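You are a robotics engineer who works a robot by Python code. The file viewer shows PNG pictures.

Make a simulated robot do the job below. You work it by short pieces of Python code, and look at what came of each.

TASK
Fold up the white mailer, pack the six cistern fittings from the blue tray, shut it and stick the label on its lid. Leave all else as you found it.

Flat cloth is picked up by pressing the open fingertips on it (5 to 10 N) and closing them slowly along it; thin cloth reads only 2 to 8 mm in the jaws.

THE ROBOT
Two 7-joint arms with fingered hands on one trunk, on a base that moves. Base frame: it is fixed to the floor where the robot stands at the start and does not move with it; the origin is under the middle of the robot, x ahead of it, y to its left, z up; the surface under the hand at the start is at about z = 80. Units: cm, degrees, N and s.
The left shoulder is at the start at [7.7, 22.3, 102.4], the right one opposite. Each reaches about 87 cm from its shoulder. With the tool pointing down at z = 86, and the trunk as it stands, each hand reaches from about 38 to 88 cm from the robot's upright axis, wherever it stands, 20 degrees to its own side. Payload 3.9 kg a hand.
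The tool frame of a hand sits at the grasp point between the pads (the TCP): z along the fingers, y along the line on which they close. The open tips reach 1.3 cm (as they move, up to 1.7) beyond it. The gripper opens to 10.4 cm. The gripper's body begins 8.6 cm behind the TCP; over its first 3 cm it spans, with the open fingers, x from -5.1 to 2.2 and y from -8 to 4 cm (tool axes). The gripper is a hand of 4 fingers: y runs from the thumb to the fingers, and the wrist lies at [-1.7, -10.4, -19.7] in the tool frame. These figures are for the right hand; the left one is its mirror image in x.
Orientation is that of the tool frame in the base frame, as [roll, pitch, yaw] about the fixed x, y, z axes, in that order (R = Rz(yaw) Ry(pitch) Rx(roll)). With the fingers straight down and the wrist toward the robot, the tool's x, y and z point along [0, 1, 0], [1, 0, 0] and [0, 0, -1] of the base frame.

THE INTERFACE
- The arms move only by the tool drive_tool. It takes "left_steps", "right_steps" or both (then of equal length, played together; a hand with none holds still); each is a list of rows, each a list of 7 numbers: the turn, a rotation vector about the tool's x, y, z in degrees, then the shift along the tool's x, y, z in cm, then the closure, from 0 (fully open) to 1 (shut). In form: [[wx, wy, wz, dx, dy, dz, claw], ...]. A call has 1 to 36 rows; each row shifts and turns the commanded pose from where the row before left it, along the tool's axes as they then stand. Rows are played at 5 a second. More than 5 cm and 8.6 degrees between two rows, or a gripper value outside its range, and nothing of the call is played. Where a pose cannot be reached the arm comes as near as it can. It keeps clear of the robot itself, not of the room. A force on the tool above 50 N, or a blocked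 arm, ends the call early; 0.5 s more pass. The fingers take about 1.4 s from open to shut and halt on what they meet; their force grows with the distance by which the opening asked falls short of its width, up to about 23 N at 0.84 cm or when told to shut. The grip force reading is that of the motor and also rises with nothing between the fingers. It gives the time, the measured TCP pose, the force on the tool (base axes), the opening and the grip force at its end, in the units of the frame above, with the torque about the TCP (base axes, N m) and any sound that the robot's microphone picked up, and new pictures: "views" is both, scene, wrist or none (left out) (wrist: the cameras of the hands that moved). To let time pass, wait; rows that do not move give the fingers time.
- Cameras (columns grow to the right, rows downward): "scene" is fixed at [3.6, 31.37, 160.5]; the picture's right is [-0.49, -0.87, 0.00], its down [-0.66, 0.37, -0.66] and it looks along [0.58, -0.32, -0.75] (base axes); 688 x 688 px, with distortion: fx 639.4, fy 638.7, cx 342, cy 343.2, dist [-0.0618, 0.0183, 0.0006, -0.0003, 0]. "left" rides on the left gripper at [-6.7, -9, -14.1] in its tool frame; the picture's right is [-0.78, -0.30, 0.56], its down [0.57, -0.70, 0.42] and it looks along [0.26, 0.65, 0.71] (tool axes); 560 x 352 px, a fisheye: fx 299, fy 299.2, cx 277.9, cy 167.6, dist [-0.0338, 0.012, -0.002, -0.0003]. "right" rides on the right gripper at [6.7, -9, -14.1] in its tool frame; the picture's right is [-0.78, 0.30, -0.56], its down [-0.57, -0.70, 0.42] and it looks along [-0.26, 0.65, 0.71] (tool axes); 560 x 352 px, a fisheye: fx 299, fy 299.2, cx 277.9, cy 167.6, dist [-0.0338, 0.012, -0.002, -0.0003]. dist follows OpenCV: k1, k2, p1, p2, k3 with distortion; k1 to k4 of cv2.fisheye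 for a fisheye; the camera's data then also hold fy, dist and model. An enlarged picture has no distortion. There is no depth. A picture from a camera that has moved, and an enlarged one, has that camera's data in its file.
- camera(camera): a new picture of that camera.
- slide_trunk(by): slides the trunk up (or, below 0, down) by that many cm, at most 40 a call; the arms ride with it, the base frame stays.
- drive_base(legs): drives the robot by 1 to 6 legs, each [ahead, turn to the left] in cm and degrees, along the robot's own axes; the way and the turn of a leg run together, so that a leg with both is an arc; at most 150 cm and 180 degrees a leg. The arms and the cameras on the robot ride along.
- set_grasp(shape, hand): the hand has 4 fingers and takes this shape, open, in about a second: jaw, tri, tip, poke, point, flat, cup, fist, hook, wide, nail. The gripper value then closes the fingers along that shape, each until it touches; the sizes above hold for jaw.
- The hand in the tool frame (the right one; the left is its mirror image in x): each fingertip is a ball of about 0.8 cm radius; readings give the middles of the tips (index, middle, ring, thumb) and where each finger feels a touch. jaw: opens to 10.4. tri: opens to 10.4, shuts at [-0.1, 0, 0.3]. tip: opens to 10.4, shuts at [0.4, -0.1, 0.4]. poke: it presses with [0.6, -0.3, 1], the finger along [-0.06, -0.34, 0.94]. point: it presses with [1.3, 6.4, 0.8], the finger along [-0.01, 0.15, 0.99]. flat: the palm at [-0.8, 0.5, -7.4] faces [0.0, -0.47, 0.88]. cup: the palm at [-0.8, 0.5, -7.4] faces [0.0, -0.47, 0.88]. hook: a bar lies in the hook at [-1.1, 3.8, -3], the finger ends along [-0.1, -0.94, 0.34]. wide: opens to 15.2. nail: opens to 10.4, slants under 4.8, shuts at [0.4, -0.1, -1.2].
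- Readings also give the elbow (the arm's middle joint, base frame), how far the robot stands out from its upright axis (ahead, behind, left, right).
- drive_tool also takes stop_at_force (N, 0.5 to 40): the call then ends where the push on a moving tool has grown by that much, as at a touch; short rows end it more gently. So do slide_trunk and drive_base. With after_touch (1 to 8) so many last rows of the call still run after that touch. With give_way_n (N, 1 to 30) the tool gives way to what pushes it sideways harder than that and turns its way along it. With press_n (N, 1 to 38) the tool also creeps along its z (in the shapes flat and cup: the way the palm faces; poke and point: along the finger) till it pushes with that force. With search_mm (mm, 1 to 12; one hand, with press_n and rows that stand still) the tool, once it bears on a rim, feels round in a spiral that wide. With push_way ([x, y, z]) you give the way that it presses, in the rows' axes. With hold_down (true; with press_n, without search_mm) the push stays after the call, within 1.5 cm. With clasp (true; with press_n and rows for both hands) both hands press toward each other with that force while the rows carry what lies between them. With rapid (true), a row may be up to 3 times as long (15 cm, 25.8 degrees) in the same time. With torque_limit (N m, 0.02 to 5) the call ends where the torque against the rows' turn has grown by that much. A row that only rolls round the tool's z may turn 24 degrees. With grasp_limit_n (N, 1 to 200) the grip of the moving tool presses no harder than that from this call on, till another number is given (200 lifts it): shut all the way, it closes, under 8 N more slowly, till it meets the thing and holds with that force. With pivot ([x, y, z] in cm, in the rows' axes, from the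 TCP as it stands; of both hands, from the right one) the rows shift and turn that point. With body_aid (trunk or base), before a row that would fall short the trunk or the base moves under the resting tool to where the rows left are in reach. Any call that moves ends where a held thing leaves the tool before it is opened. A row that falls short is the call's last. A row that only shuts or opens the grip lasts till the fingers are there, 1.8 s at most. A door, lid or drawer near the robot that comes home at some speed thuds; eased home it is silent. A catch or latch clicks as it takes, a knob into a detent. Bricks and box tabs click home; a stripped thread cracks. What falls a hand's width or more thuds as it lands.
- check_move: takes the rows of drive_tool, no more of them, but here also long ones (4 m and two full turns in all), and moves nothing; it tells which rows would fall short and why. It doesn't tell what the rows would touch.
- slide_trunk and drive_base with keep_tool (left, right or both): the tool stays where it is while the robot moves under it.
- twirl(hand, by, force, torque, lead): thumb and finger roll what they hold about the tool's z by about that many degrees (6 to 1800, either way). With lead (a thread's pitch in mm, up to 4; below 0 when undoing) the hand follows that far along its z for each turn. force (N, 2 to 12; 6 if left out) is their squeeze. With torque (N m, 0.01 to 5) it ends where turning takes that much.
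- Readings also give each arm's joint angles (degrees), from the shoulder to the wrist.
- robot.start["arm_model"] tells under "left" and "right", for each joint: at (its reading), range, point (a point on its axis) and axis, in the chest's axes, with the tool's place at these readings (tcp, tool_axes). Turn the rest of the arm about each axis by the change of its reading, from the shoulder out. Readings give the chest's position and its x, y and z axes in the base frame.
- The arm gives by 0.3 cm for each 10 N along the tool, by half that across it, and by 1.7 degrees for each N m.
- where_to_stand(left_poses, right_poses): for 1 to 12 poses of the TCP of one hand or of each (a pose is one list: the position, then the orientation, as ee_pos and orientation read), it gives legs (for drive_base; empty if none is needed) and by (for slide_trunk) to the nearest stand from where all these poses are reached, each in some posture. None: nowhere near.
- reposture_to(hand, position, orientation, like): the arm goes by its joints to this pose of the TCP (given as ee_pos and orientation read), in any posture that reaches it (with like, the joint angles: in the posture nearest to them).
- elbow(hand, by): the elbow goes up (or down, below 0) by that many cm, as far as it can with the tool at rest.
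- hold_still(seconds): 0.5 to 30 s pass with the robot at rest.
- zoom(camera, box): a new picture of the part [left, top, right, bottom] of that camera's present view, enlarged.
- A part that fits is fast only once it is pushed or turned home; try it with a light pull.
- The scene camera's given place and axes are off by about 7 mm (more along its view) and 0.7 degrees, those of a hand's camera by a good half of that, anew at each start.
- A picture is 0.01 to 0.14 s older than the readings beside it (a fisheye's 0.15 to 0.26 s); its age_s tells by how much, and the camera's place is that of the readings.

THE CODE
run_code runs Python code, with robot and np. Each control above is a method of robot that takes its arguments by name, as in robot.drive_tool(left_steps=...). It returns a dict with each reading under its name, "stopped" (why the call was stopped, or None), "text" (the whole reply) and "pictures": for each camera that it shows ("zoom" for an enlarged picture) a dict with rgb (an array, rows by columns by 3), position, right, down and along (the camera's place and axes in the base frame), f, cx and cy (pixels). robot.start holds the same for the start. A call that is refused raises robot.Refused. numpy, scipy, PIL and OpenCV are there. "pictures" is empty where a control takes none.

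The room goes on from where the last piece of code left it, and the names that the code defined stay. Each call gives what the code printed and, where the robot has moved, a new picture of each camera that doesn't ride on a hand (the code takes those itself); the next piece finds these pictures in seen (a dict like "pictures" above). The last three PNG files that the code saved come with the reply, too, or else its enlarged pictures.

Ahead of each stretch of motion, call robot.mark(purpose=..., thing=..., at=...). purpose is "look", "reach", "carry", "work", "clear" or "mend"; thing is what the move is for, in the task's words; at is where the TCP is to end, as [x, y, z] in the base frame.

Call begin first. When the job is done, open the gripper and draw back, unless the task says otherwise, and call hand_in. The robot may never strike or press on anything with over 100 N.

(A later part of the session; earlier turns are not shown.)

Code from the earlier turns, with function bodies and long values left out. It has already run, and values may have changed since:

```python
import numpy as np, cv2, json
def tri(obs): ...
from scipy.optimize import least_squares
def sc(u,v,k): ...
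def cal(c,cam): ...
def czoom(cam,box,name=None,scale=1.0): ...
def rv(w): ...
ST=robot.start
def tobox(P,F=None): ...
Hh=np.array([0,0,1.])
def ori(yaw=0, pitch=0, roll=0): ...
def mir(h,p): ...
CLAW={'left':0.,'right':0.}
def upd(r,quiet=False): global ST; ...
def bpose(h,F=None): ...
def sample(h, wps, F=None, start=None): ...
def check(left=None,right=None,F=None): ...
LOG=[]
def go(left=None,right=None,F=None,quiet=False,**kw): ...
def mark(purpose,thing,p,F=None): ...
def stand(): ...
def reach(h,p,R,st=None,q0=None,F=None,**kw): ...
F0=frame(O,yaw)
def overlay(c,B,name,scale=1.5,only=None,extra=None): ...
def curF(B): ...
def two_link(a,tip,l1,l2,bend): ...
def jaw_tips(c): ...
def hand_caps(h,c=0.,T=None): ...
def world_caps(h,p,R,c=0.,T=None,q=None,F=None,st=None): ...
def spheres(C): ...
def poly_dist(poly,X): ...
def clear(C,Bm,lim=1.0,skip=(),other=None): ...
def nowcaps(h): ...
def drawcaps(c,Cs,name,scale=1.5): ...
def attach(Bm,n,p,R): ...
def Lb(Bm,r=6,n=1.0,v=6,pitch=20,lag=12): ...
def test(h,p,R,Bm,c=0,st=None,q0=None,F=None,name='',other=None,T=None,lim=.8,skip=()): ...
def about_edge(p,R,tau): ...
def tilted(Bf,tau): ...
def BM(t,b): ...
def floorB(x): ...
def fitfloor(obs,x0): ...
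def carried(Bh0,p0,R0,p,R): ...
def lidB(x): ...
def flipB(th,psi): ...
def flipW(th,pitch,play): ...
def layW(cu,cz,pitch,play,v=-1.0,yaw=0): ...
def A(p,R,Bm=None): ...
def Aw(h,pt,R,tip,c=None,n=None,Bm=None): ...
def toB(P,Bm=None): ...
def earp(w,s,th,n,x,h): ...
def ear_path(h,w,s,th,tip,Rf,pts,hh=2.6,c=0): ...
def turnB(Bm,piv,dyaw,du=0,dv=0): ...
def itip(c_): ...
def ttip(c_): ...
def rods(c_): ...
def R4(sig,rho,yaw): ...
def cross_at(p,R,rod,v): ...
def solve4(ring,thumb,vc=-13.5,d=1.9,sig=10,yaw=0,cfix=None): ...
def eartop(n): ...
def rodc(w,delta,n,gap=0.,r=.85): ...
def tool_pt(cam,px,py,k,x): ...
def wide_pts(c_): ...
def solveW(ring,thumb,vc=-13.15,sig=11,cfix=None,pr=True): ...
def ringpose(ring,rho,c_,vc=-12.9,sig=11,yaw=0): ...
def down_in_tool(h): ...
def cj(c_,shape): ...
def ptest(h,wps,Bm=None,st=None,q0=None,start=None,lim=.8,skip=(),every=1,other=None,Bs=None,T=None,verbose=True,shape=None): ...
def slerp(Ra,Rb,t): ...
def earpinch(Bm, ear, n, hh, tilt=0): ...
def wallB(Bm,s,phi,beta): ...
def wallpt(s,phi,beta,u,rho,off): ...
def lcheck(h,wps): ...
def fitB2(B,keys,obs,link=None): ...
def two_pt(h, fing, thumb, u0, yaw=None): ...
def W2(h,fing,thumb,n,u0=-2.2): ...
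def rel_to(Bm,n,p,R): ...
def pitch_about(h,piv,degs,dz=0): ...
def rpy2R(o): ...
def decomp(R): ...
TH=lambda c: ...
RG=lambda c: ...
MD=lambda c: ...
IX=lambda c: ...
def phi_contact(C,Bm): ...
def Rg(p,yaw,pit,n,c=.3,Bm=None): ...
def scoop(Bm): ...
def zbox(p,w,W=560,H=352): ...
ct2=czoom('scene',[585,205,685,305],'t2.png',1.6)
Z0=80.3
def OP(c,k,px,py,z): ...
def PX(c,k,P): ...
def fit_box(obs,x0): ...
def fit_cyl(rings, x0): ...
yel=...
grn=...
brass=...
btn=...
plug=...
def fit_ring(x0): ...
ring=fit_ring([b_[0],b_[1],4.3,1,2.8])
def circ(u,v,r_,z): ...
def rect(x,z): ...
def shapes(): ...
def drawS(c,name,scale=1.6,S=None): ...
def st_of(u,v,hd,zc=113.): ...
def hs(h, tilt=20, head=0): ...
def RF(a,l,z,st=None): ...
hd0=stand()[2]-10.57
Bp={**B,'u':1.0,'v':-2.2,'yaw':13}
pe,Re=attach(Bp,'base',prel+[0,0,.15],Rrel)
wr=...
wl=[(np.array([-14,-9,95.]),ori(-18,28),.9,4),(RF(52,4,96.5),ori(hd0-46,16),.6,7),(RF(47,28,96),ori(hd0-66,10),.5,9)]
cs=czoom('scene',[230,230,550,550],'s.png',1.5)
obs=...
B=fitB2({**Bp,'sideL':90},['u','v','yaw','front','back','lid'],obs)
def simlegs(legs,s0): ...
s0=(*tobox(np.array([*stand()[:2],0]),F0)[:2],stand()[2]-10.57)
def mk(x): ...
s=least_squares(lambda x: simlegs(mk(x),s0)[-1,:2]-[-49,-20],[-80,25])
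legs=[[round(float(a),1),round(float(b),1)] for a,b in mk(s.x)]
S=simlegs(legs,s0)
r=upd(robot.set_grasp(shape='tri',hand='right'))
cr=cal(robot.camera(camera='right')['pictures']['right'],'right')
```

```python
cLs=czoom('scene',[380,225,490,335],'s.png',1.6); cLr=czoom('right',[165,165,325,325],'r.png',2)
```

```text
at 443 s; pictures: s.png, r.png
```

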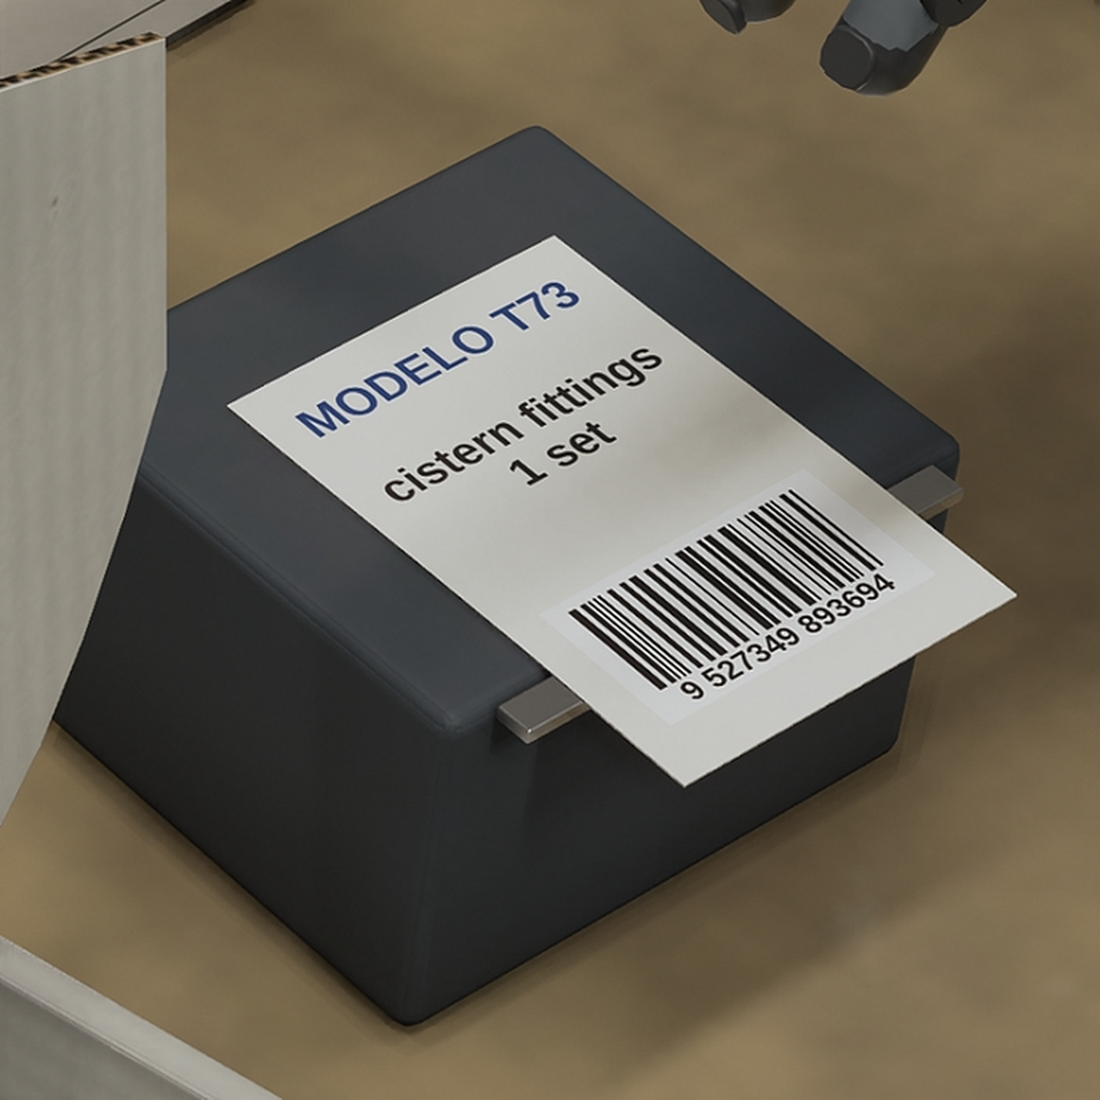

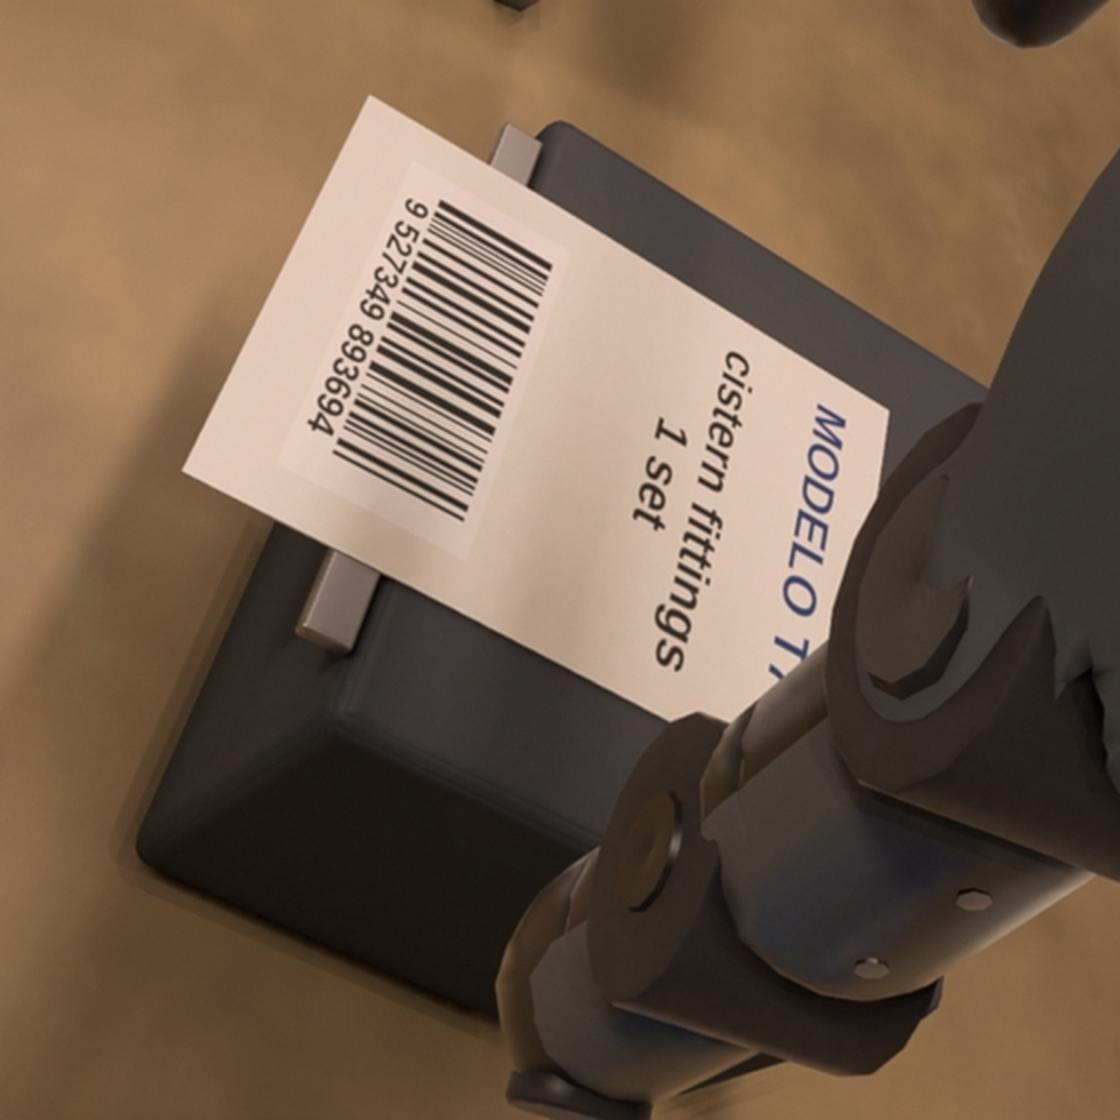

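```python
LAB={}
for n,a,b_ in [('FL',(685,787),(369,96)),('FR',(1017,595),(183,470)),('BL',(227,406),(889,411)),('barL',(527,733),(507,123)),('barR',(963,489),(297,625))]:
    P,e=tri([(cLs,*sc(*a,1.6)),(cLr,*sc(*b_,2))]); LAB[n]=tobox(P,F0); print(n,np.round(LAB[n],2),np.round(e,2))
print('BR',OP(cLs,1.6,554,236,LAB['BL'][2]))
def tri_tips(c):
    T=jaw_tips(c).copy(); T[2]=[-2.98,-.76,-5.1]; return T
_hc=hand_caps
def tri_caps(h,c):
    T=jaw_tips(c); C=[x for x in hand_caps('right',c) if not x[0].startswith('ring')]
    C+=[('ring1',np.array([-3.4,2.2,-8.8]),np.array([-3.2,3.0,-4.5]),1.1),('ring2',np.array([-3.2,3.0,-4.5]),np.array([-3.1,.6,-3.1]),1.),('ringT',np.array([-3.1,.6,-3.1]),np.array([-3,-.76,-5.1]),.85)]
    return [(n,mir(h,a),mir(h,b),r_) for n,a,b,r_ in C]
def tcaps(h,p,R,c): return [(n,p+R@a,p+R@b,r_) for n,a,b,r_ in tri_caps(h,c)]
# width, footprint (tool frame: centre y offset, half x, half y, round), TCP height over the floor
ITEMS={'yel':(4.43,0,4.98,2.22,0,1.45),'grn':(6.95,0,1.96,3.48,0,1.4),'ring':(1.6,3.6,4.39,4.39,1,1.4),'btn':(4.94,0,2.47,2.47,1,1.9),'plug':(2.08,0,2.18,2.18,1,1.8),'brass':(3.42,0,1.71,1.71,1,1.4)}
B0={**B,'u':0,'v':0,'yaw':0}
def foot(n,p,yaw):
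    w,oy,hx,hy,rnd,hz=ITEMS[n]; t=np.linspace(0,2*np.pi,24,endpoint=False)
    L=np.c_[hx*np.cos(t),oy+hy*np.sin(t)] if rnd else np.concatenate([np.linspace(a,b,6,endpoint=False) for a,b in zip(*(lambda c_:(c_,np.roll(c_,-1,0)))(np.array([(hx,hy),(-hx,hy),(-hx,-hy),(hx,-hy)])))])
    R=ori(yaw,0,0); return p[:2]+L@R[:2,:2].T
HS={}
for n in ITEMS:
    c_=1-(ITEMS[n][0]+.9)/10.4; HS[n]=spheres(tri_caps('right',c_))[0]
def wall_clear(n,p,yaw):
    S=HS[n]; X=S[:,:3]@ori(yaw,0,0).T+[p[0],p[1],80.22+ITEMS[n][5]]; r_=S[:,3]; hgt=X[:,2]-80.13; over=np.maximum(X[:,2]-88.1,0)
    sg=lambda d: np.where(over>0,np.hypot(np.maximum(d,0),over),d)
    d=np.minimum(sg(12.1-np.abs(X[:,1])),sg(X[:,0]+8.32+np.minimum(hgt,8)*.09)); d=np.minimum(d,8.32+hgt*.085-X[:,0])
    return (d-r_).min(),X
cand={}
for n in ITEMS:
    o=[]
    for yaw in range(-20,111,10):
        for u in np.arange(-6.5,7,.5):
            for v in np.arange(-10,10.1,.5):
                p=np.array([u,v]); F_=foot(n,p,yaw)
                if np.abs(F_[:,1]).max()>10.6 or F_[:,0].min()<-6.6 or F_[:,0].max()>7.8: continue
                d,X=wall_clear(n,p,yaw)
                if d>.55: low=X[X[:,2]-HS[n][:,3]<82.6]; o.append((u,v,yaw,d,F_,low))
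    cand[n]=o; A_=np.array([x[:3] for x in o]); print(n,len(o),A_.min(0),A_.max(0))
```

```text
FL [  8.22 -24.65  87.43] [0.01 0.01]
FR [  7.85 -32.24  87.46] [0.01 0.01]
BL [ 19.61 -25.22  87.53] [0.01 0.01]
barL [ 10.72 -23.58  87.4 ] [0.01 0.01]
barR [ 10.18 -33.55  87.41] [0.03 0.03]
BR [ 19.21403466 -32.80367029  87.53093787]
yel 2626 [ -2.5  -6.  -20. ] [  2.5   5.5 110. ]
grn 4016 [ -4.5  -7.5 -20. ] [  3.5   8.5 110. ]
ring 2466 [ -4.   -7.5 -20. ] [  3.   7. 110.]
btn 4401 [ -4.   -7.5 -20. ] [  3.5   8.  110. ]
plug 5082 [ -4.   -7.5 -20. ] [  3.5   8.  110. ]
brass 4915 [ -4.5  -7.5 -20. ] [  3.5   8.5 110. ]
at 443 s; pictures: none, as the robot has not moved
```

```python
import time
def sdf(n,pose,Q):
    w,oy,hx,hy,rnd,hz=ITEMS[n]; R=ori(pose[2],0,0)[:2,:2]; L=(Q-np.array(pose[:2]))@R; L=L-[0,oy]
    if rnd: return np.linalg.norm(L,axis=-1)-hx
    d=np.abs(L)-[hx,hy]; return np.linalg.norm(np.maximum(d,0),axis=-1)+np.minimum(d.max(-1),0)
CA={}
for n in ITEMS:
    o=cand[n]; m=min(len(x[5]) for x in o); S=HS[n]; lowmask=(80.22+ITEMS[n][5]-S[:,2]-S[:,3])<82.5
    CA[n]=dict(P=np.array([x[:4] for x in o]),F=np.array([x[4] for x in o]),H=np.array([S[lowmask,:2]@ori(x[2],0,0)[:2,:2].T+x[:2] for x in o]),r=S[lowmask,3])
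    c=CA[n]; c['C']=c['F'].mean(1)
rng=np.random.default_rng(0); best=[]; t0=time.time()
def margin(n,placed):
    c=CA[n]; m=np.full(len(c['P']),9.)
    for n2,ps in placed:
        m=np.minimum(m,np.minimum(sdf(n2,ps,c['F']).min(1),sdf(n2,ps,c['C'])-1)); m=np.minimum(m,(sdf(n2,ps,c['H'])-c['r']).min(1)+.1)
    return m
cnt=np.zeros(7)
while time.time()-t0<50:
    order=['ring','yel'] if rng.random()<.6 else ['yel','ring']; rest=list(rng.permutation(['grn','btn','plug','brass'])); order+=rest; placed=[]; mm=9
    for n in order:
        m=margin(n,placed); ok=np.where(m>.35)[0]
        if not len(ok): break
        c=CA[n]; score=np.linalg.norm(c['C'][ok]*[1,.8],axis=1)+rng.normal(0,.5,len(ok))+c['C'][ok]@rng.normal(0,.6,2)-(0 if not placed else .7*np.minimum(m[ok],4))
        i=ok[score.argmax()]; placed.append((n,c['P'][i,:3])); mm=min(mm,m[i])
    cnt[len(placed)]+=1
    if len(placed)>=5: best.append((len(placed),mm,placed))
print(cnt); best.sort(key=lambda z:(-z[0],-z[1]))
for L,mm,pl in best[:8]: print(L,round(mm,2),[(n,tuple(np.round(p,1).tolist())) for n,p in pl])
```

```text
[  0.   0.  53. 175. 208.   7.   0.]
5 0.48 [('ring', (-0.5, -5.5, -10.0)), ('yel', (2.5, 5.0, 30.0)), (np.str_('btn'), (-4.0, 5.0, 100.0)), (np.str_('brass'), (-3.5, -5.5, 110.0)), (np.str_('plug'), (-3.5, -1.0, 40.0))]
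5 0.47 [('ring', (-0.5, -5.5, -10.0)), ('yel', (2.5, 5.0, 30.0)), (np.str_('plug'), (-4.0, -6.0, 80.0)), (np.str_('grn'), (-4.5, 5.0, 90.0)), (np.str_('brass'), (-3.0, -1.5, 30.0))]
5 0.42 [('ring', (-0.5, -5.5, 0.0)), ('yel', (2.5, 5.0, -20.0)), (np.str_('btn'), (-3.5, 6.0, 50.0)), (np.str_('brass'), (-4.5, -5.5, 110.0)), (np.str_('plug'), (-3.0, -1.0, 110.0))]
5 0.39 [('yel', (2.5, -5.5, 90.0)), ('ring', (-0.5, 1.5, 0.0)), (np.str_('grn'), (2.0, 8.5, 0.0)), (np.str_('brass'), (-4.5, -2.5, 90.0)), (np.str_('plug'), (-4.0, 3.0, 110.0))]
5 0.37 [('ring', (-0.5, -7.0, 20.0)), ('yel', (2.5, 5.0, -20.0)), (np.str_('plug'), (-3.0, 8.0, -20.0)), (np.str_('brass'), (-4.5, -5.5, 80.0)), (np.str_('btn'), (-4.0, 0.5, 110.0))]
5 0.37 [('yel', (1.0, -6.0, 60.0)), ('ring', (1.5, 3.0, 60.0)), (np.str_('plug'), (-4.0, 6.0, 90.0)), (np.str_('grn'), (1.5, -0.5, -20.0)), (np.str_('brass'), (-4.5, -1.0, 80.0))]
5 0.36 [('ring', (-0.5, 5.5, 10.0)), ('yel', (2.5, -5.0, -10.0)), (np.str_('btn'), (-3.5, -6.0, 60.0)), (np.str_('brass'), (-4.5, -0.5, 60.0)), (np.str_('plug'), (-4.0, 6.0, 80.0))]
at 443 s; pictures: none, as the robot has not moved
```

```python
def total_margin_for(i,placed):
    # margin of every candidate of item i against all others, with the order taken into account
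    n=placed[i][0]; c=CA[n]; m=np.minimum(margin(n,placed[:i]),c['P'][:,3])
    for n2,ps in placed[i+1:]:
        j=np.argmin(np.abs(CA[n2]['P'][:,:3]-ps).sum(1)); F2=CA[n2]['F'][j]; H2=CA[n2]['H'][j]; r2=CA[n2]['r']
        w,oy,hx,hy,rnd,hz=ITEMS[n]; yw=np.radians(c['P'][:,2]); ex=np.c_[-np.sin(yw),np.cos(yw)]; ey=np.c_[np.cos(yw),np.sin(yw)]
        def sd(Q):
            D=Q[None]-c['P'][:,None,:2]; L=np.stack([(D*ex[:,None]).sum(-1),(D*ey[:,None]).sum(-1)-oy],-1)
            if rnd: return np.linalg.norm(L,axis=-1)-hx
            d=np.abs(L)-[hx,hy]; return np.linalg.norm(np.maximum(d,0),axis=-1)+np.minimum(d.max(-1),0)
        m=np.minimum(m,np.minimum(sd(np.r_[F2,F2.mean(0)[None]]).min(1),(sd(H2)-r2).min(1)+.1))
    return m
res=[]; t0=time.time()
PREF={'yel':(80,90),'btn':(60,100),'ring':(0,60),'plug':(-20,60),'brass':(-20,60)}
while time.time()-t0<60:
    order=list(rng.permutation(['ring','yel','btn','plug','brass'])); placed=[(str(n),CA[n]['P'][rng.integers(len(CA[n]['P'])),:3]) for n in order]
    for it in range(6):
        ms=[]
        for i,(n,_) in enumerate(placed):
            m=total_margin_for(i,placed); y=CA[n]['P'][:,2]; pen=np.maximum(PREF[n][0]-y,0)+np.maximum(y-PREF[n][1],0)
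            j=(m-.003*pen+rng.normal(0,.08*(5-it)/5,len(m))).argmax(); placed[i]=(n,CA[n]['P'][j,:3]); ms.append(m[j])
    res.append((min(ms),placed))
res.sort(key=lambda z:-z[0]); print(len(res))
for mm,pl in res[:12]: print(round(mm,2),[(n,tuple(np.round(p,1).tolist())) for n,p in pl])
```

```text
34
0.81 [('yel', (2.5, 2.0, 80.0)), ('ring', (0.0, -7.0, 20.0)), ('btn', (-4.0, -2.5, 110.0)), ('plug', (2.0, 8.0, -20.0)), ('brass', (-4.5, 5.5, 70.0))]
0.61 [('yel', (2.0, 1.0, 100.0)), ('ring', (-0.5, -5.5, -10.0)), ('brass', (-4.5, -5.5, 110.0)), ('plug', (2.0, 7.0, 0.0)), ('btn', (-4.0, 5.5, 70.0))]
0.6 [('brass', (-4.5, 3.5, 60.0)), ('btn', (-3.0, -1.0, 40.0)), ('plug', (-3.0, 8.0, -20.0)), ('yel', (2.5, -5.5, 100.0)), ('ring', (2.0, 0.5, 70.0))]
0.59 [('brass', (-2.0, 8.5, 0.0)), ('yel', (-1.0, -6.0, 60.0)), ('ring', (0.0, 1.0, -20.0)), ('btn', (-4.0, 1.5, 60.0)), ('plug', (2.5, 7.0, 30.0))]
0.57 [('ring', (0.0, -7.0, 20.0)), ('yel', (-2.5, 4.5, 20.0)), ('brass', (3.0, 3.5, 90.0)), ('btn', (-4.0, -5.0, 110.0)), ('plug', (2.5, 8.0, -10.0))]
0.51 [('yel', (2.5, 5.5, 50.0)), ('brass', (-4.5, 5.5, 90.0)), ('ring', (-0.5, -6.0, 0.0)), ('plug', (-1.0, 1.5, -20.0)), ('btn', (-4.0, -4.0, 110.0))]
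0.44 [('btn', (-4.0, -4.5, 60.0)), ('yel', (2.0, -1.0, 70.0)), ('plug', (0.5, -7.5, 30.0)), ('brass', (-4.5, 2.5, 60.0)), ('ring', (-0.5, 5.5, 10.0))]
0.42 [('yel', (2.5, -5.5, 100.0)), ('brass', (-4.5, 0.5, 60.0)), ('btn', (0.0, -0.5, 40.0)), ('ring', (-0.5, 5.5, 10.0)), ('plug', (-4.0, 6.0, 100.0))]
0.42 [('brass', (-4.5, 6.0, 60.0)), ('ring', (-0.5, -5.5, -10.0)), ('yel', (2.0, 3.0, 70.0)), ('btn', (-4.0, -3.0, 70.0)), ('plug', (3.0, 8.0, -20.0))]
0.41 [('btn', (-4.0, 3.0, 60.0)), ('brass', (-4.0, -4.5, 50.0)), ('plug', (-3.0, 8.0, -20.0)), ('ring', (1.0, 1.5, 50.0)), ('yel', (2.0, -5.0, 40.0))]
0.38 [('plug', (2.5, -7.5, 30.0)), ('yel', (2.0, -1.5, 60.0)), ('ring', (-0.5, 5.5, 10.0)), ('brass', (-4.5, 5.0, 90.0)), ('btn', (-4.0, -4.0, 110.0))]
0.14 [('plug', (-4.0, 6.5, 50.0)), ('btn', (-4.0, -2.5, 60.0)), ('yel', (2.5, 1.5, 80.0)), ('ring', (-1.0, -6.5, 10.0)), ('brass', (2.0, 8.0, -20.0))]
at 443 s; pictures: none, as the robot has not moved
```

```python
def cw(w): return float(np.clip(1-w/10.4,0,1))
def ttest(h,wps,Bm=None,lim=.6,q0=None,start=None,every=1,other=None,skip=(),Bs=None,showall=False):
    P=sample(h,wps,F0,start); q=np.array(ST[h+'_joint angles'] if q0 is None else q0,float); mx=0
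    for i,(p,R,c) in enumerate(P):
        q1,ep,er=reach(h,p,R,None,q,F0,qref=q,wq=0.002); dq=np.abs(q1-q).max(); q=q1; mx=max(mx,dq if i else 0)
        C=tcaps(h,p,R,c)+world_caps(h,p,R,c,None,q)[-2:] if ST[h+'_shape']=='tri' else world_caps(h,p,R,c,None,q)
        t=clear(C,Bs(i) if Bs else (Bm or B),lim,skip,other); sh='' if ep<.1 and er<.5 else f'SHORT {ep:.1f} {er:.1f}'
        if t or sh or (showall and i%every==0): print(i,np.round(p,1),np.round(q).astype(int),sh,'|',t)
    print('rows',len(P),'end q',np.round(q).astype(int),'max dq',round(mx)); return q,P
Ry=ori(yel[2]+90,0,0)
w=[(np.array([3,-57,95.]),ori(68,4),cw(7.5),8),(np.array([yel[0],yel[1],88.5]),Ry,cw(6.4),6)]
ttest('right',w); check(right=w)
mark('reach','yellow carton of bolts',[yel[0],yel[1],81.75])
r=go(right=w)
cr=cal(robot.camera(camera='right')['pictures']['right'],'right'); drawS(cr,'r.png',2)
```

```text
rows 14 end q [-31  67  43  95 106 -85 -62] max dq 9
right 14 rows; max step 3.68 max turn 2.6
every row is in reach
right fingertips at the last pose, as now bent (base frame): [[59.5, -60.4, 88.1], [61.8, -60.7, 88.1], [61.3, -67.6, 94.0], [56.7, -71.6, 88.5]]
t 448.6 stopped: None
  left jaw tcp [-10.83  18.05  96.13] F [-0.7 -0.7 -0.5] w 5.08 gf 0.0 q [  88  110 -108  111  -28   47   97]
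  right tri tcp [ -1.19 -69.71  88.52] F [-0.5  0.4 -0.5] w 6.57 gf 0.0 q [-17  56  45  95  92 -99 -60]
  * right joints allow a turn about the tool's z of [140.0, -130.0]
at 449 s; pictures: scene, r.png
```

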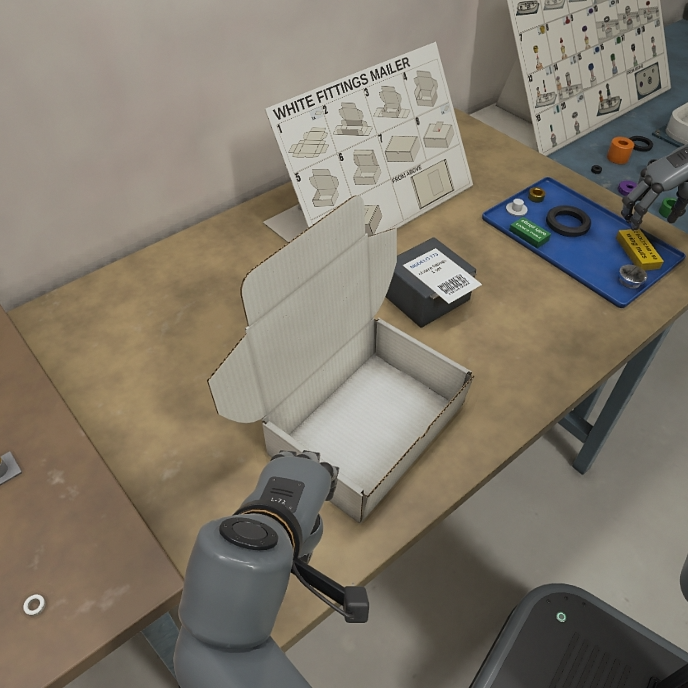

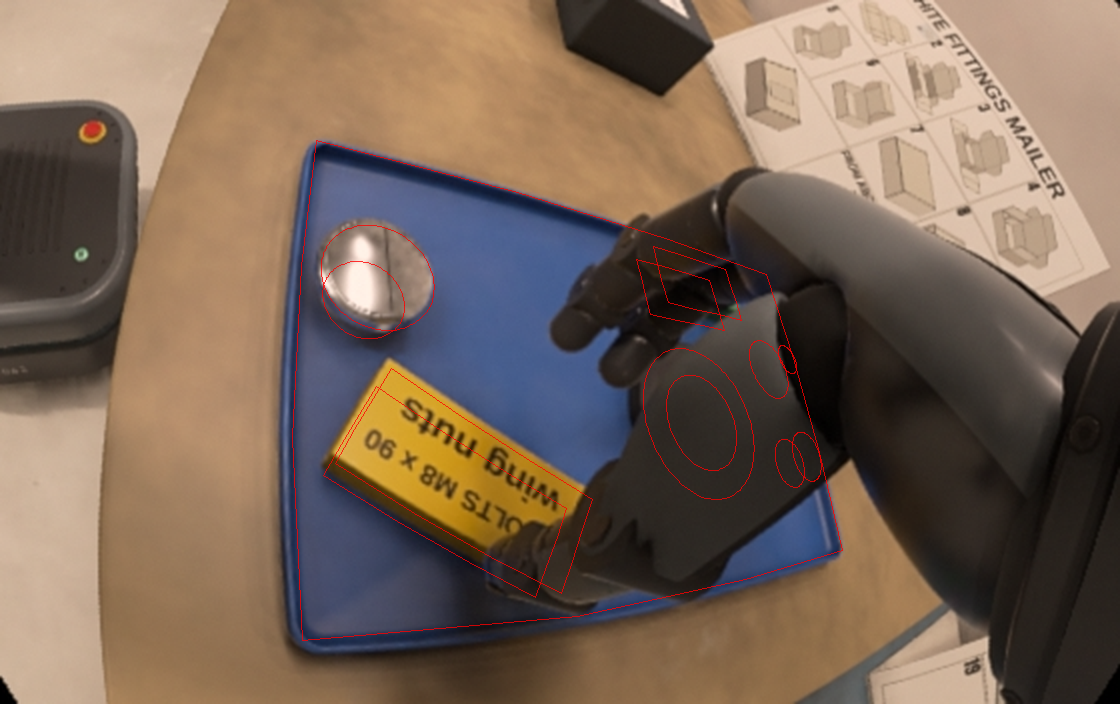

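```python
cz=czoom('right',[140,95,310,305],None); drawS(cz,'r.png',2)
```

```text
at 449 s; pictures: r.png
```

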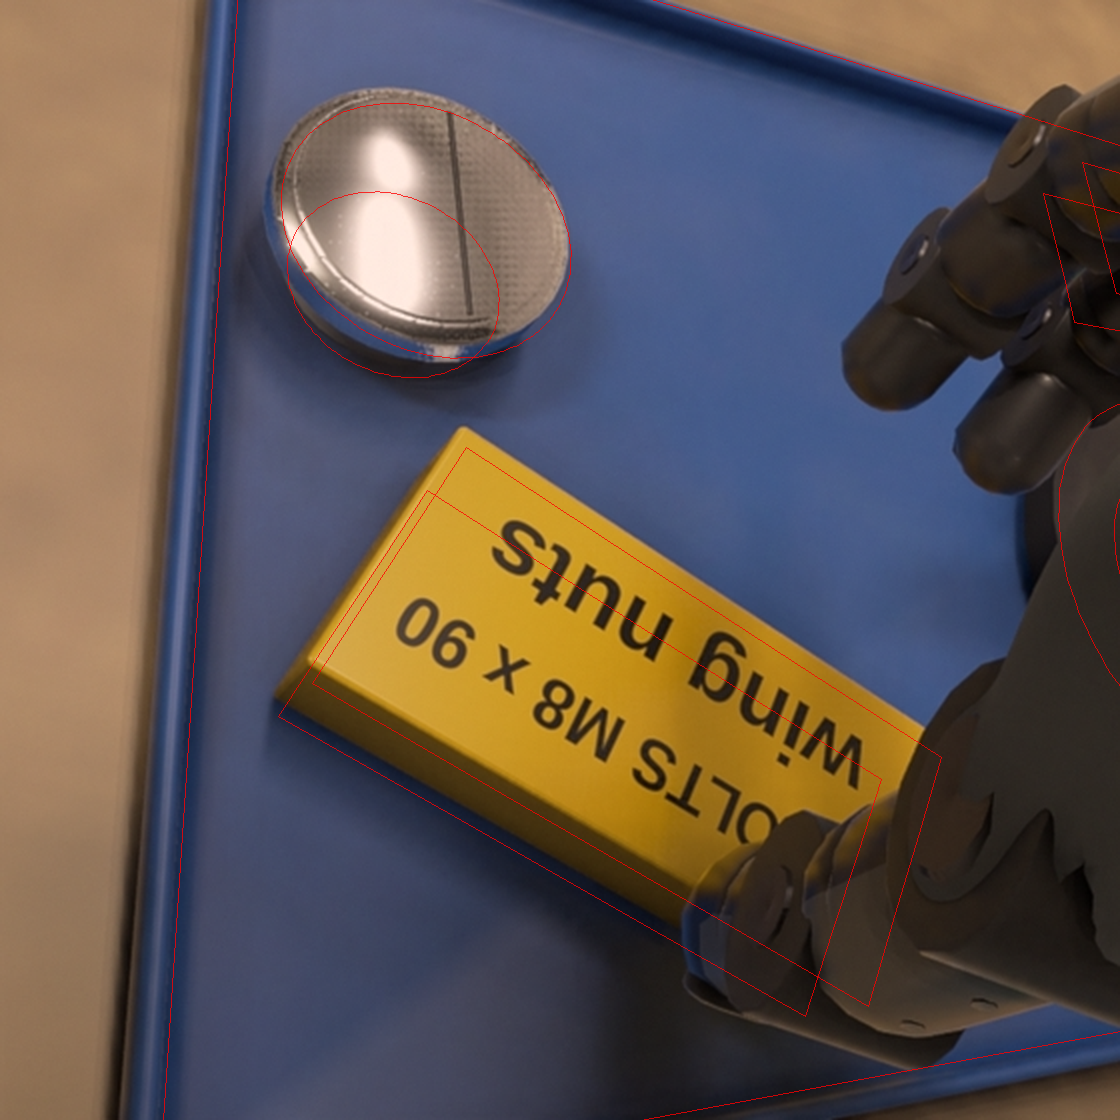

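```python
D=[]
for n,a,b_,zz in [('yel top nearL',(625,645),(463,427),Z0+yel[5]),('yel top nearR',(858,619),(310,660),Z0+yel[5]),('yel foot nearR',(818,699),(274,696),Z0),('groove R',(564,677),(470,315),82.4),('groove L',(449,782),(450,112),82.4)]:
    P,e=tri([(ct2,*sc(*a,1.6)),(cz,*sc(*b_,2))]); P=tobox(P,F0); m=OP(ct2,1.6,*a,zz); print(n,np.round(P,2),np.round(e,2),'shift',np.round(P-m,2)); D.append(P-m)
```

```text
yel top nearL [ -4.35 -65.01  82.38] [0.01 0.01] shift [-0.09  0.25  0.19]
yel top nearR [ -6.58 -68.81  82.39] [0.01 0.01] shift [-0.09  0.27  0.2 ]
yel foot nearR [ -6.61 -68.84  80.51] [0.03 0.03] shift [-0.11  0.29  0.21]
groove R [ -4.28 -63.09  82.63] [0.03 0.03] shift [-0.13  0.31  0.23]
groove L [ -4.57 -59.12  82.67] [0.03 0.03] shift [-0.14  0.35  0.27]
at 449 s; pictures: none, as the robot has not moved
```

```python
Z0=80.5
for x in (yel,grn,brass,plug,ring,btn): x[0]-=.09+.0025*(x[0]+1); x[1]+=.26
def itemcaps(n,p,R):
    w,oy,hx,hy,rnd,hz=ITEMS[n]; t=np.linspace(0,2*np.pi,9)
    L=np.c_[(hx-.5)*np.cos(t),oy+(hy-.5)*np.sin(t)] if rnd else np.array([(1,1),(-1,1),(-1,-1),(1,-1),(1,1)])*[hx-.4,hy-.4]
    L=np.c_[L,np.full(len(L),hz-.5)]; return [('item',p+R@a,p+R@b,.5) for a,b in zip(L[:-1],L[1:])]
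def ctest(n,wps,start=None,q0=None):
    q,P=ttest('right',wps,start=start,q0=q0,lim=.45,skip=('base','table'))
    for i,(p,R,c) in enumerate(P):
        t=clear(itemcaps(n,p,R),B,.8,('base','table'))
        if t: print('  ',i,t)
    return q,P
def grip(limit=12):
    r=robot.drive_tool(right_steps=[[0,0,0,0,0,0,1]],grasp_limit_n=limit); LOG.append(r); CLAW['right']=1.; upd(r); return r
def carry_w(p0,y0,pl,ypl,zpl,n1=8,n2=7):
    P,R=A([pl[0],pl[1],zpl],ori(ypl,0,0)); y1=ypl+B['yaw']; f=lambda s: ori(y0+(y1-y0)*s,0,0)
    mid=np.array([min(.45*p0[0]+.55*P[0],7),.55*p0[1]+.45*P[1],94.5]); pre=A([min(pl[0],1.5),max(pl[1]-4.5,-7.5),92.6],np.eye(3))[0]
    return [(p0+[0,.3,3.2],f(0.01),1,2),(mid,f(.5),1,n1),(pre,f(.96),1,n2),(P+[0,0,6.3],R,1,3),(P+[0,0,1.2],R,1,3),(P,R,1,2)]
pk=np.array([yel[0],yel[1],Z0+1.5]); ITEMS['yel']=(*ITEMS['yel'][:5],1.5)
wd=[(pk+[0,0,1.2],Ry,cw(6.0),3),(pk,Ry,cw(5.8),2)]
wc=carry_w(pk,yel[2]+90,(2.4,2.0),80,81.77)
cl_=CLAW['right']; CLAW['right']=cw(4.4); ctest('yel',[(a,b,cw(4.4),n) for a,b,c,n in wc],start=(pk,Ry)); CLAW['right']=cl_
mark('reach','yellow carton of bolts',pk); go(right=wd,quiet=True); r=grip()
print(ST['right_fingertips'])
if 3.8<ST['right_grip_width']<4.8:
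    check(right=wc); mark('carry','yellow carton into the mailer',wc[-1][0]); r=go(right=wc)
cs=czoom('scene',[260,260,510,510],'s.png',1.5)
```

```text
rows 25 end q [ 61  34 -65  93  76 -53 -12] max dq 16
   22 item/back:0.8
   23 item/back:0.7
   24 item/back:0.7
t 451.5 stopped: None
  left jaw tcp [-10.82  18.04  96.14] F [-0.3  0.4 -0.4] w 5.08 gf 0.0 q [  88  110 -108  111  -28   47   97]
  right tri tcp [ -0.97 -69.66  82.02] F [ 0.6  1.  -0.4] w 3.88 gf 12.4 q [-17  52  40  93  88 -94 -66]
  * left_mean force [0.03, -0.01, 0.4]
  * right_mean force [0.02, 0.09, -0.09]
  * right_touch [[0.86, 2.2, 0.35], [-1.14, 2.03, 0.4], None, [0.05, -2.39, 0.31]]
  * right joints allow a turn about the tool's z of [290.0, -130.0]
[[0.94, 2.68, 0.4], [-1.13, 2.69, 0.38], [-3.01, -0.71, -6.02], [0.02, -3.02, 0.33]]
right 25 rows; max step 5.73 max turn 2.53
every row is in reach
right fingertips at the last pose, as now bent (base frame): [[49.4, 6.4, 81.4], [51.3, 6.8, 81.4], [53.8, 3.9, 87.8], [51.4, 1.0, 81.5]]
Traceback (most recent call last):
  File "code192", line 27, in <module>
    check(right=wc); mark('carry','yellow carton into the mailer',wc[-1][0]); r=go(right=wc)
                                                                                ~~^^^^^^^^^^
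  File "code12", line 68, in go
    A=np.array(a[h]); assert np.linalg.norm(A[:,3:6],axis=1).max()<=5 and np.linalg.norm(A[:,:3],axis=1).max()<=8.6,(h,np.linalg.norm(A[:,3:6],axis=1).max(),np.linalg.norm(A[:,:3],axis=1).max())
                             ^^^^^^^^^^^^^^^^^^^^^^^^^^^^^^^^^^^^^^^^^^^^^^^^^^^^^^^^^^^^^^^^^^^^^^^^^^^^^^^^^^^^^^
AssertionError: ('right', np.float64(5.728726199601445), np.float64(2.5285))
at 452 s; pictures: scene
```

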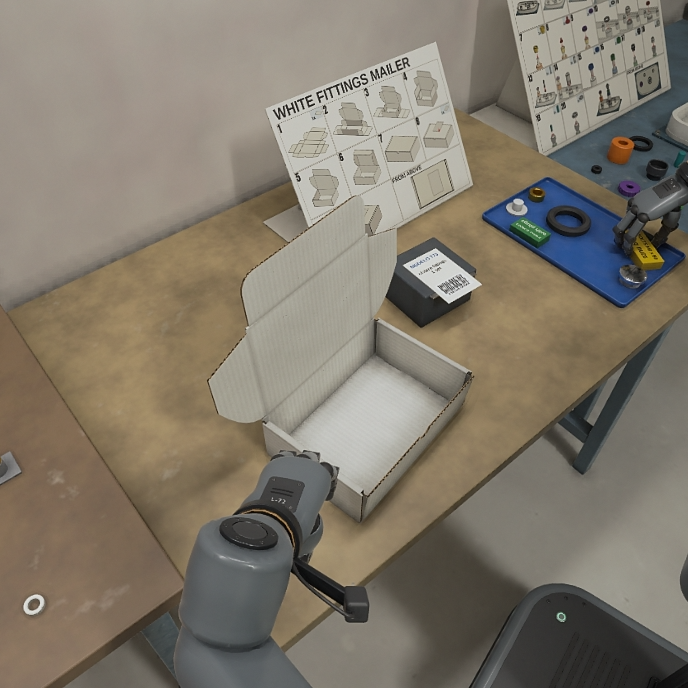

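```python
wc=carry_w(bpose('right')[0],yel[2]+90,(2.5,2.0),80,81.78,10,9)
check(right=wc); mark('carry','yellow carton into the mailer',wc[-1][0]); r=go(right=wc)
cs=czoom('scene',[260,260,510,510],'s.png',1.5)
cz=czoom('right',[120,60,400,340],'r.png',1.6)
```

```text
right 29 rows; max step 4.36 max turn 2.0
every row is in reach
right fingertips at the last pose, as now bent (base frame): [[49.5, 6.5, 81.4], [51.5, 6.9, 81.4], [54.0, 3.9, 87.8], [51.5, 1.0, 81.5]]
t 457.8 stopped: None
  left jaw tcp [-10.83  18.06  96.13] F [-0.3  0.8  0.4] w 5.08 gf 0.1 q [  88  110 -108  111  -28   47   97]
  right tri tcp [ 4.08  0.31 81.96] F [1.  1.5 1.7] w 3.84 gf 11.7 q [ 48  24 -48  91  63 -67 -18]
  * right_touch [[0.88, 2.18, 0.42], [-1.06, 2.1, 0.32], None, [-0.03, -2.37, 0.32]]
  * right joints allow a turn about the tool's z of [130.0, -70.0]
at 458 s; pictures: scene, s.png, r.png
```

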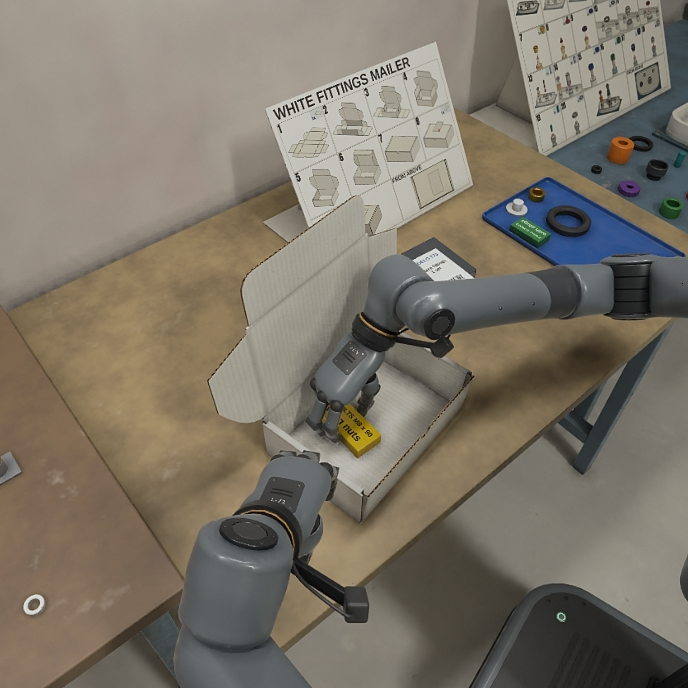

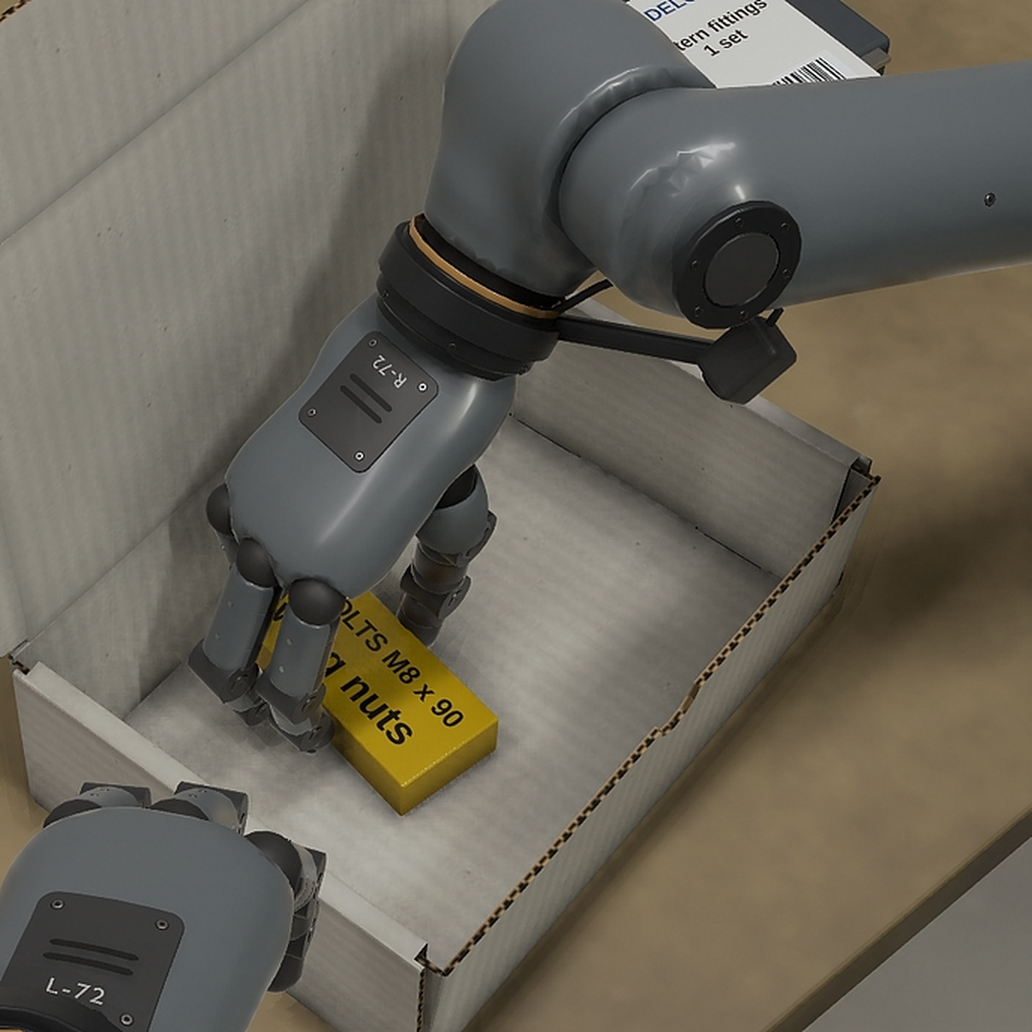

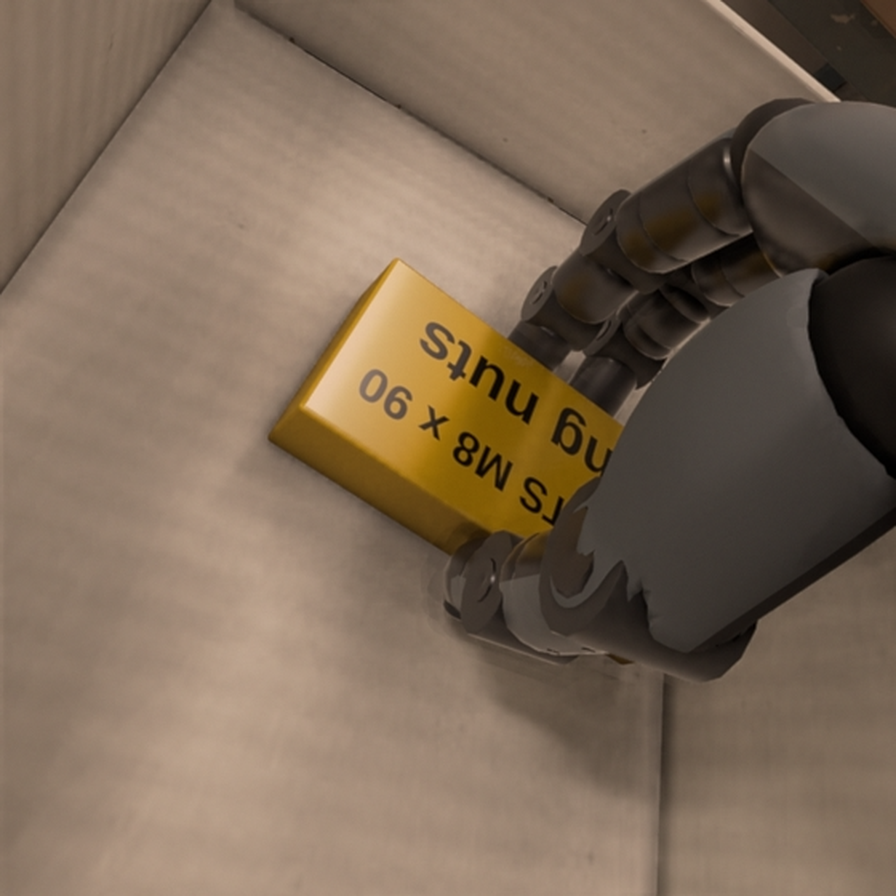

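```python
PLACED=[]
def back_w(pk,ypk,wopen,wrel,n1=8,n2=9,hover=5.5):
    p0,R0=bpose('right'); y0=decomp(R0)[0]; y0=(y0+180)%360-180; f=lambda s: ori(y0+(ypk-y0)*s,0,0); b0=toB(p0,B)
    pre=A([min(b0[0],1.5),max(b0[1]-4.5,-9),92.2],np.eye(3))[0]; mid=np.array([min(.45*pk[0]+.55*p0[0],7),.55*pk[1]+.45*p0[1],94.])
    return [(p0,R0,cw(wrel),1),(p0+[0,0,2.4],R0,cw(wrel),2),(p0+[0,0,7.2],R0,cw(wrel),2),(pre,f(.05),cw(wrel),2),(mid,f(.52),cw(wopen),n1),(pk+[0,0,hover],f(1),cw(wopen),n2)]
yk=10; Rk=ori(yk,0,0); pk=np.array([ring[0],ring[1],Z0+1.45])-Rk@np.array([-.12,3.45,0])
w=back_w(pk,yk,3.7,5.6,9,9)
ttest('right',w,skip=('base','table')); check(right=w)
mark('reach','black rubber ring',pk); r=go(right=w)
cz=czoom('right',[170,90,420,340],None); drawS(cz,'r.png',1.8)
cs=czoom('scene',[260,260,510,510],'s.png',1.5)
```

```text
rows 25 end q [-18  63  27 104  67 -65   0] max dq 11
right 25 rows; max step 4.21 max turn 5.26
every row is in reach
right fingertips at the last pose, as now bent (base frame): [[71.2, -58.8, 87.2], [71.9, -60.6, 87.2], [69.6, -63.5, 94.1], [66.2, -61.6, 87.3]]
t 464.2 stopped: None
  left jaw tcp [-10.83  18.05  96.13] F [ 0.1 -1.  -0.4] w 5.08 gf 0.0 q [  88  110 -108  111  -28   47   98]
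  right tri tcp [  9.83 -66.42  87.64] F [0.2 0.2 0. ] w 3.84 gf 0.1 q [-13  57  28 104  62 -71  -3]
  * right joints allow a turn about the tool's z of [100.0, -160.0]
at 464 s; pictures: scene, r.png, s.png
```

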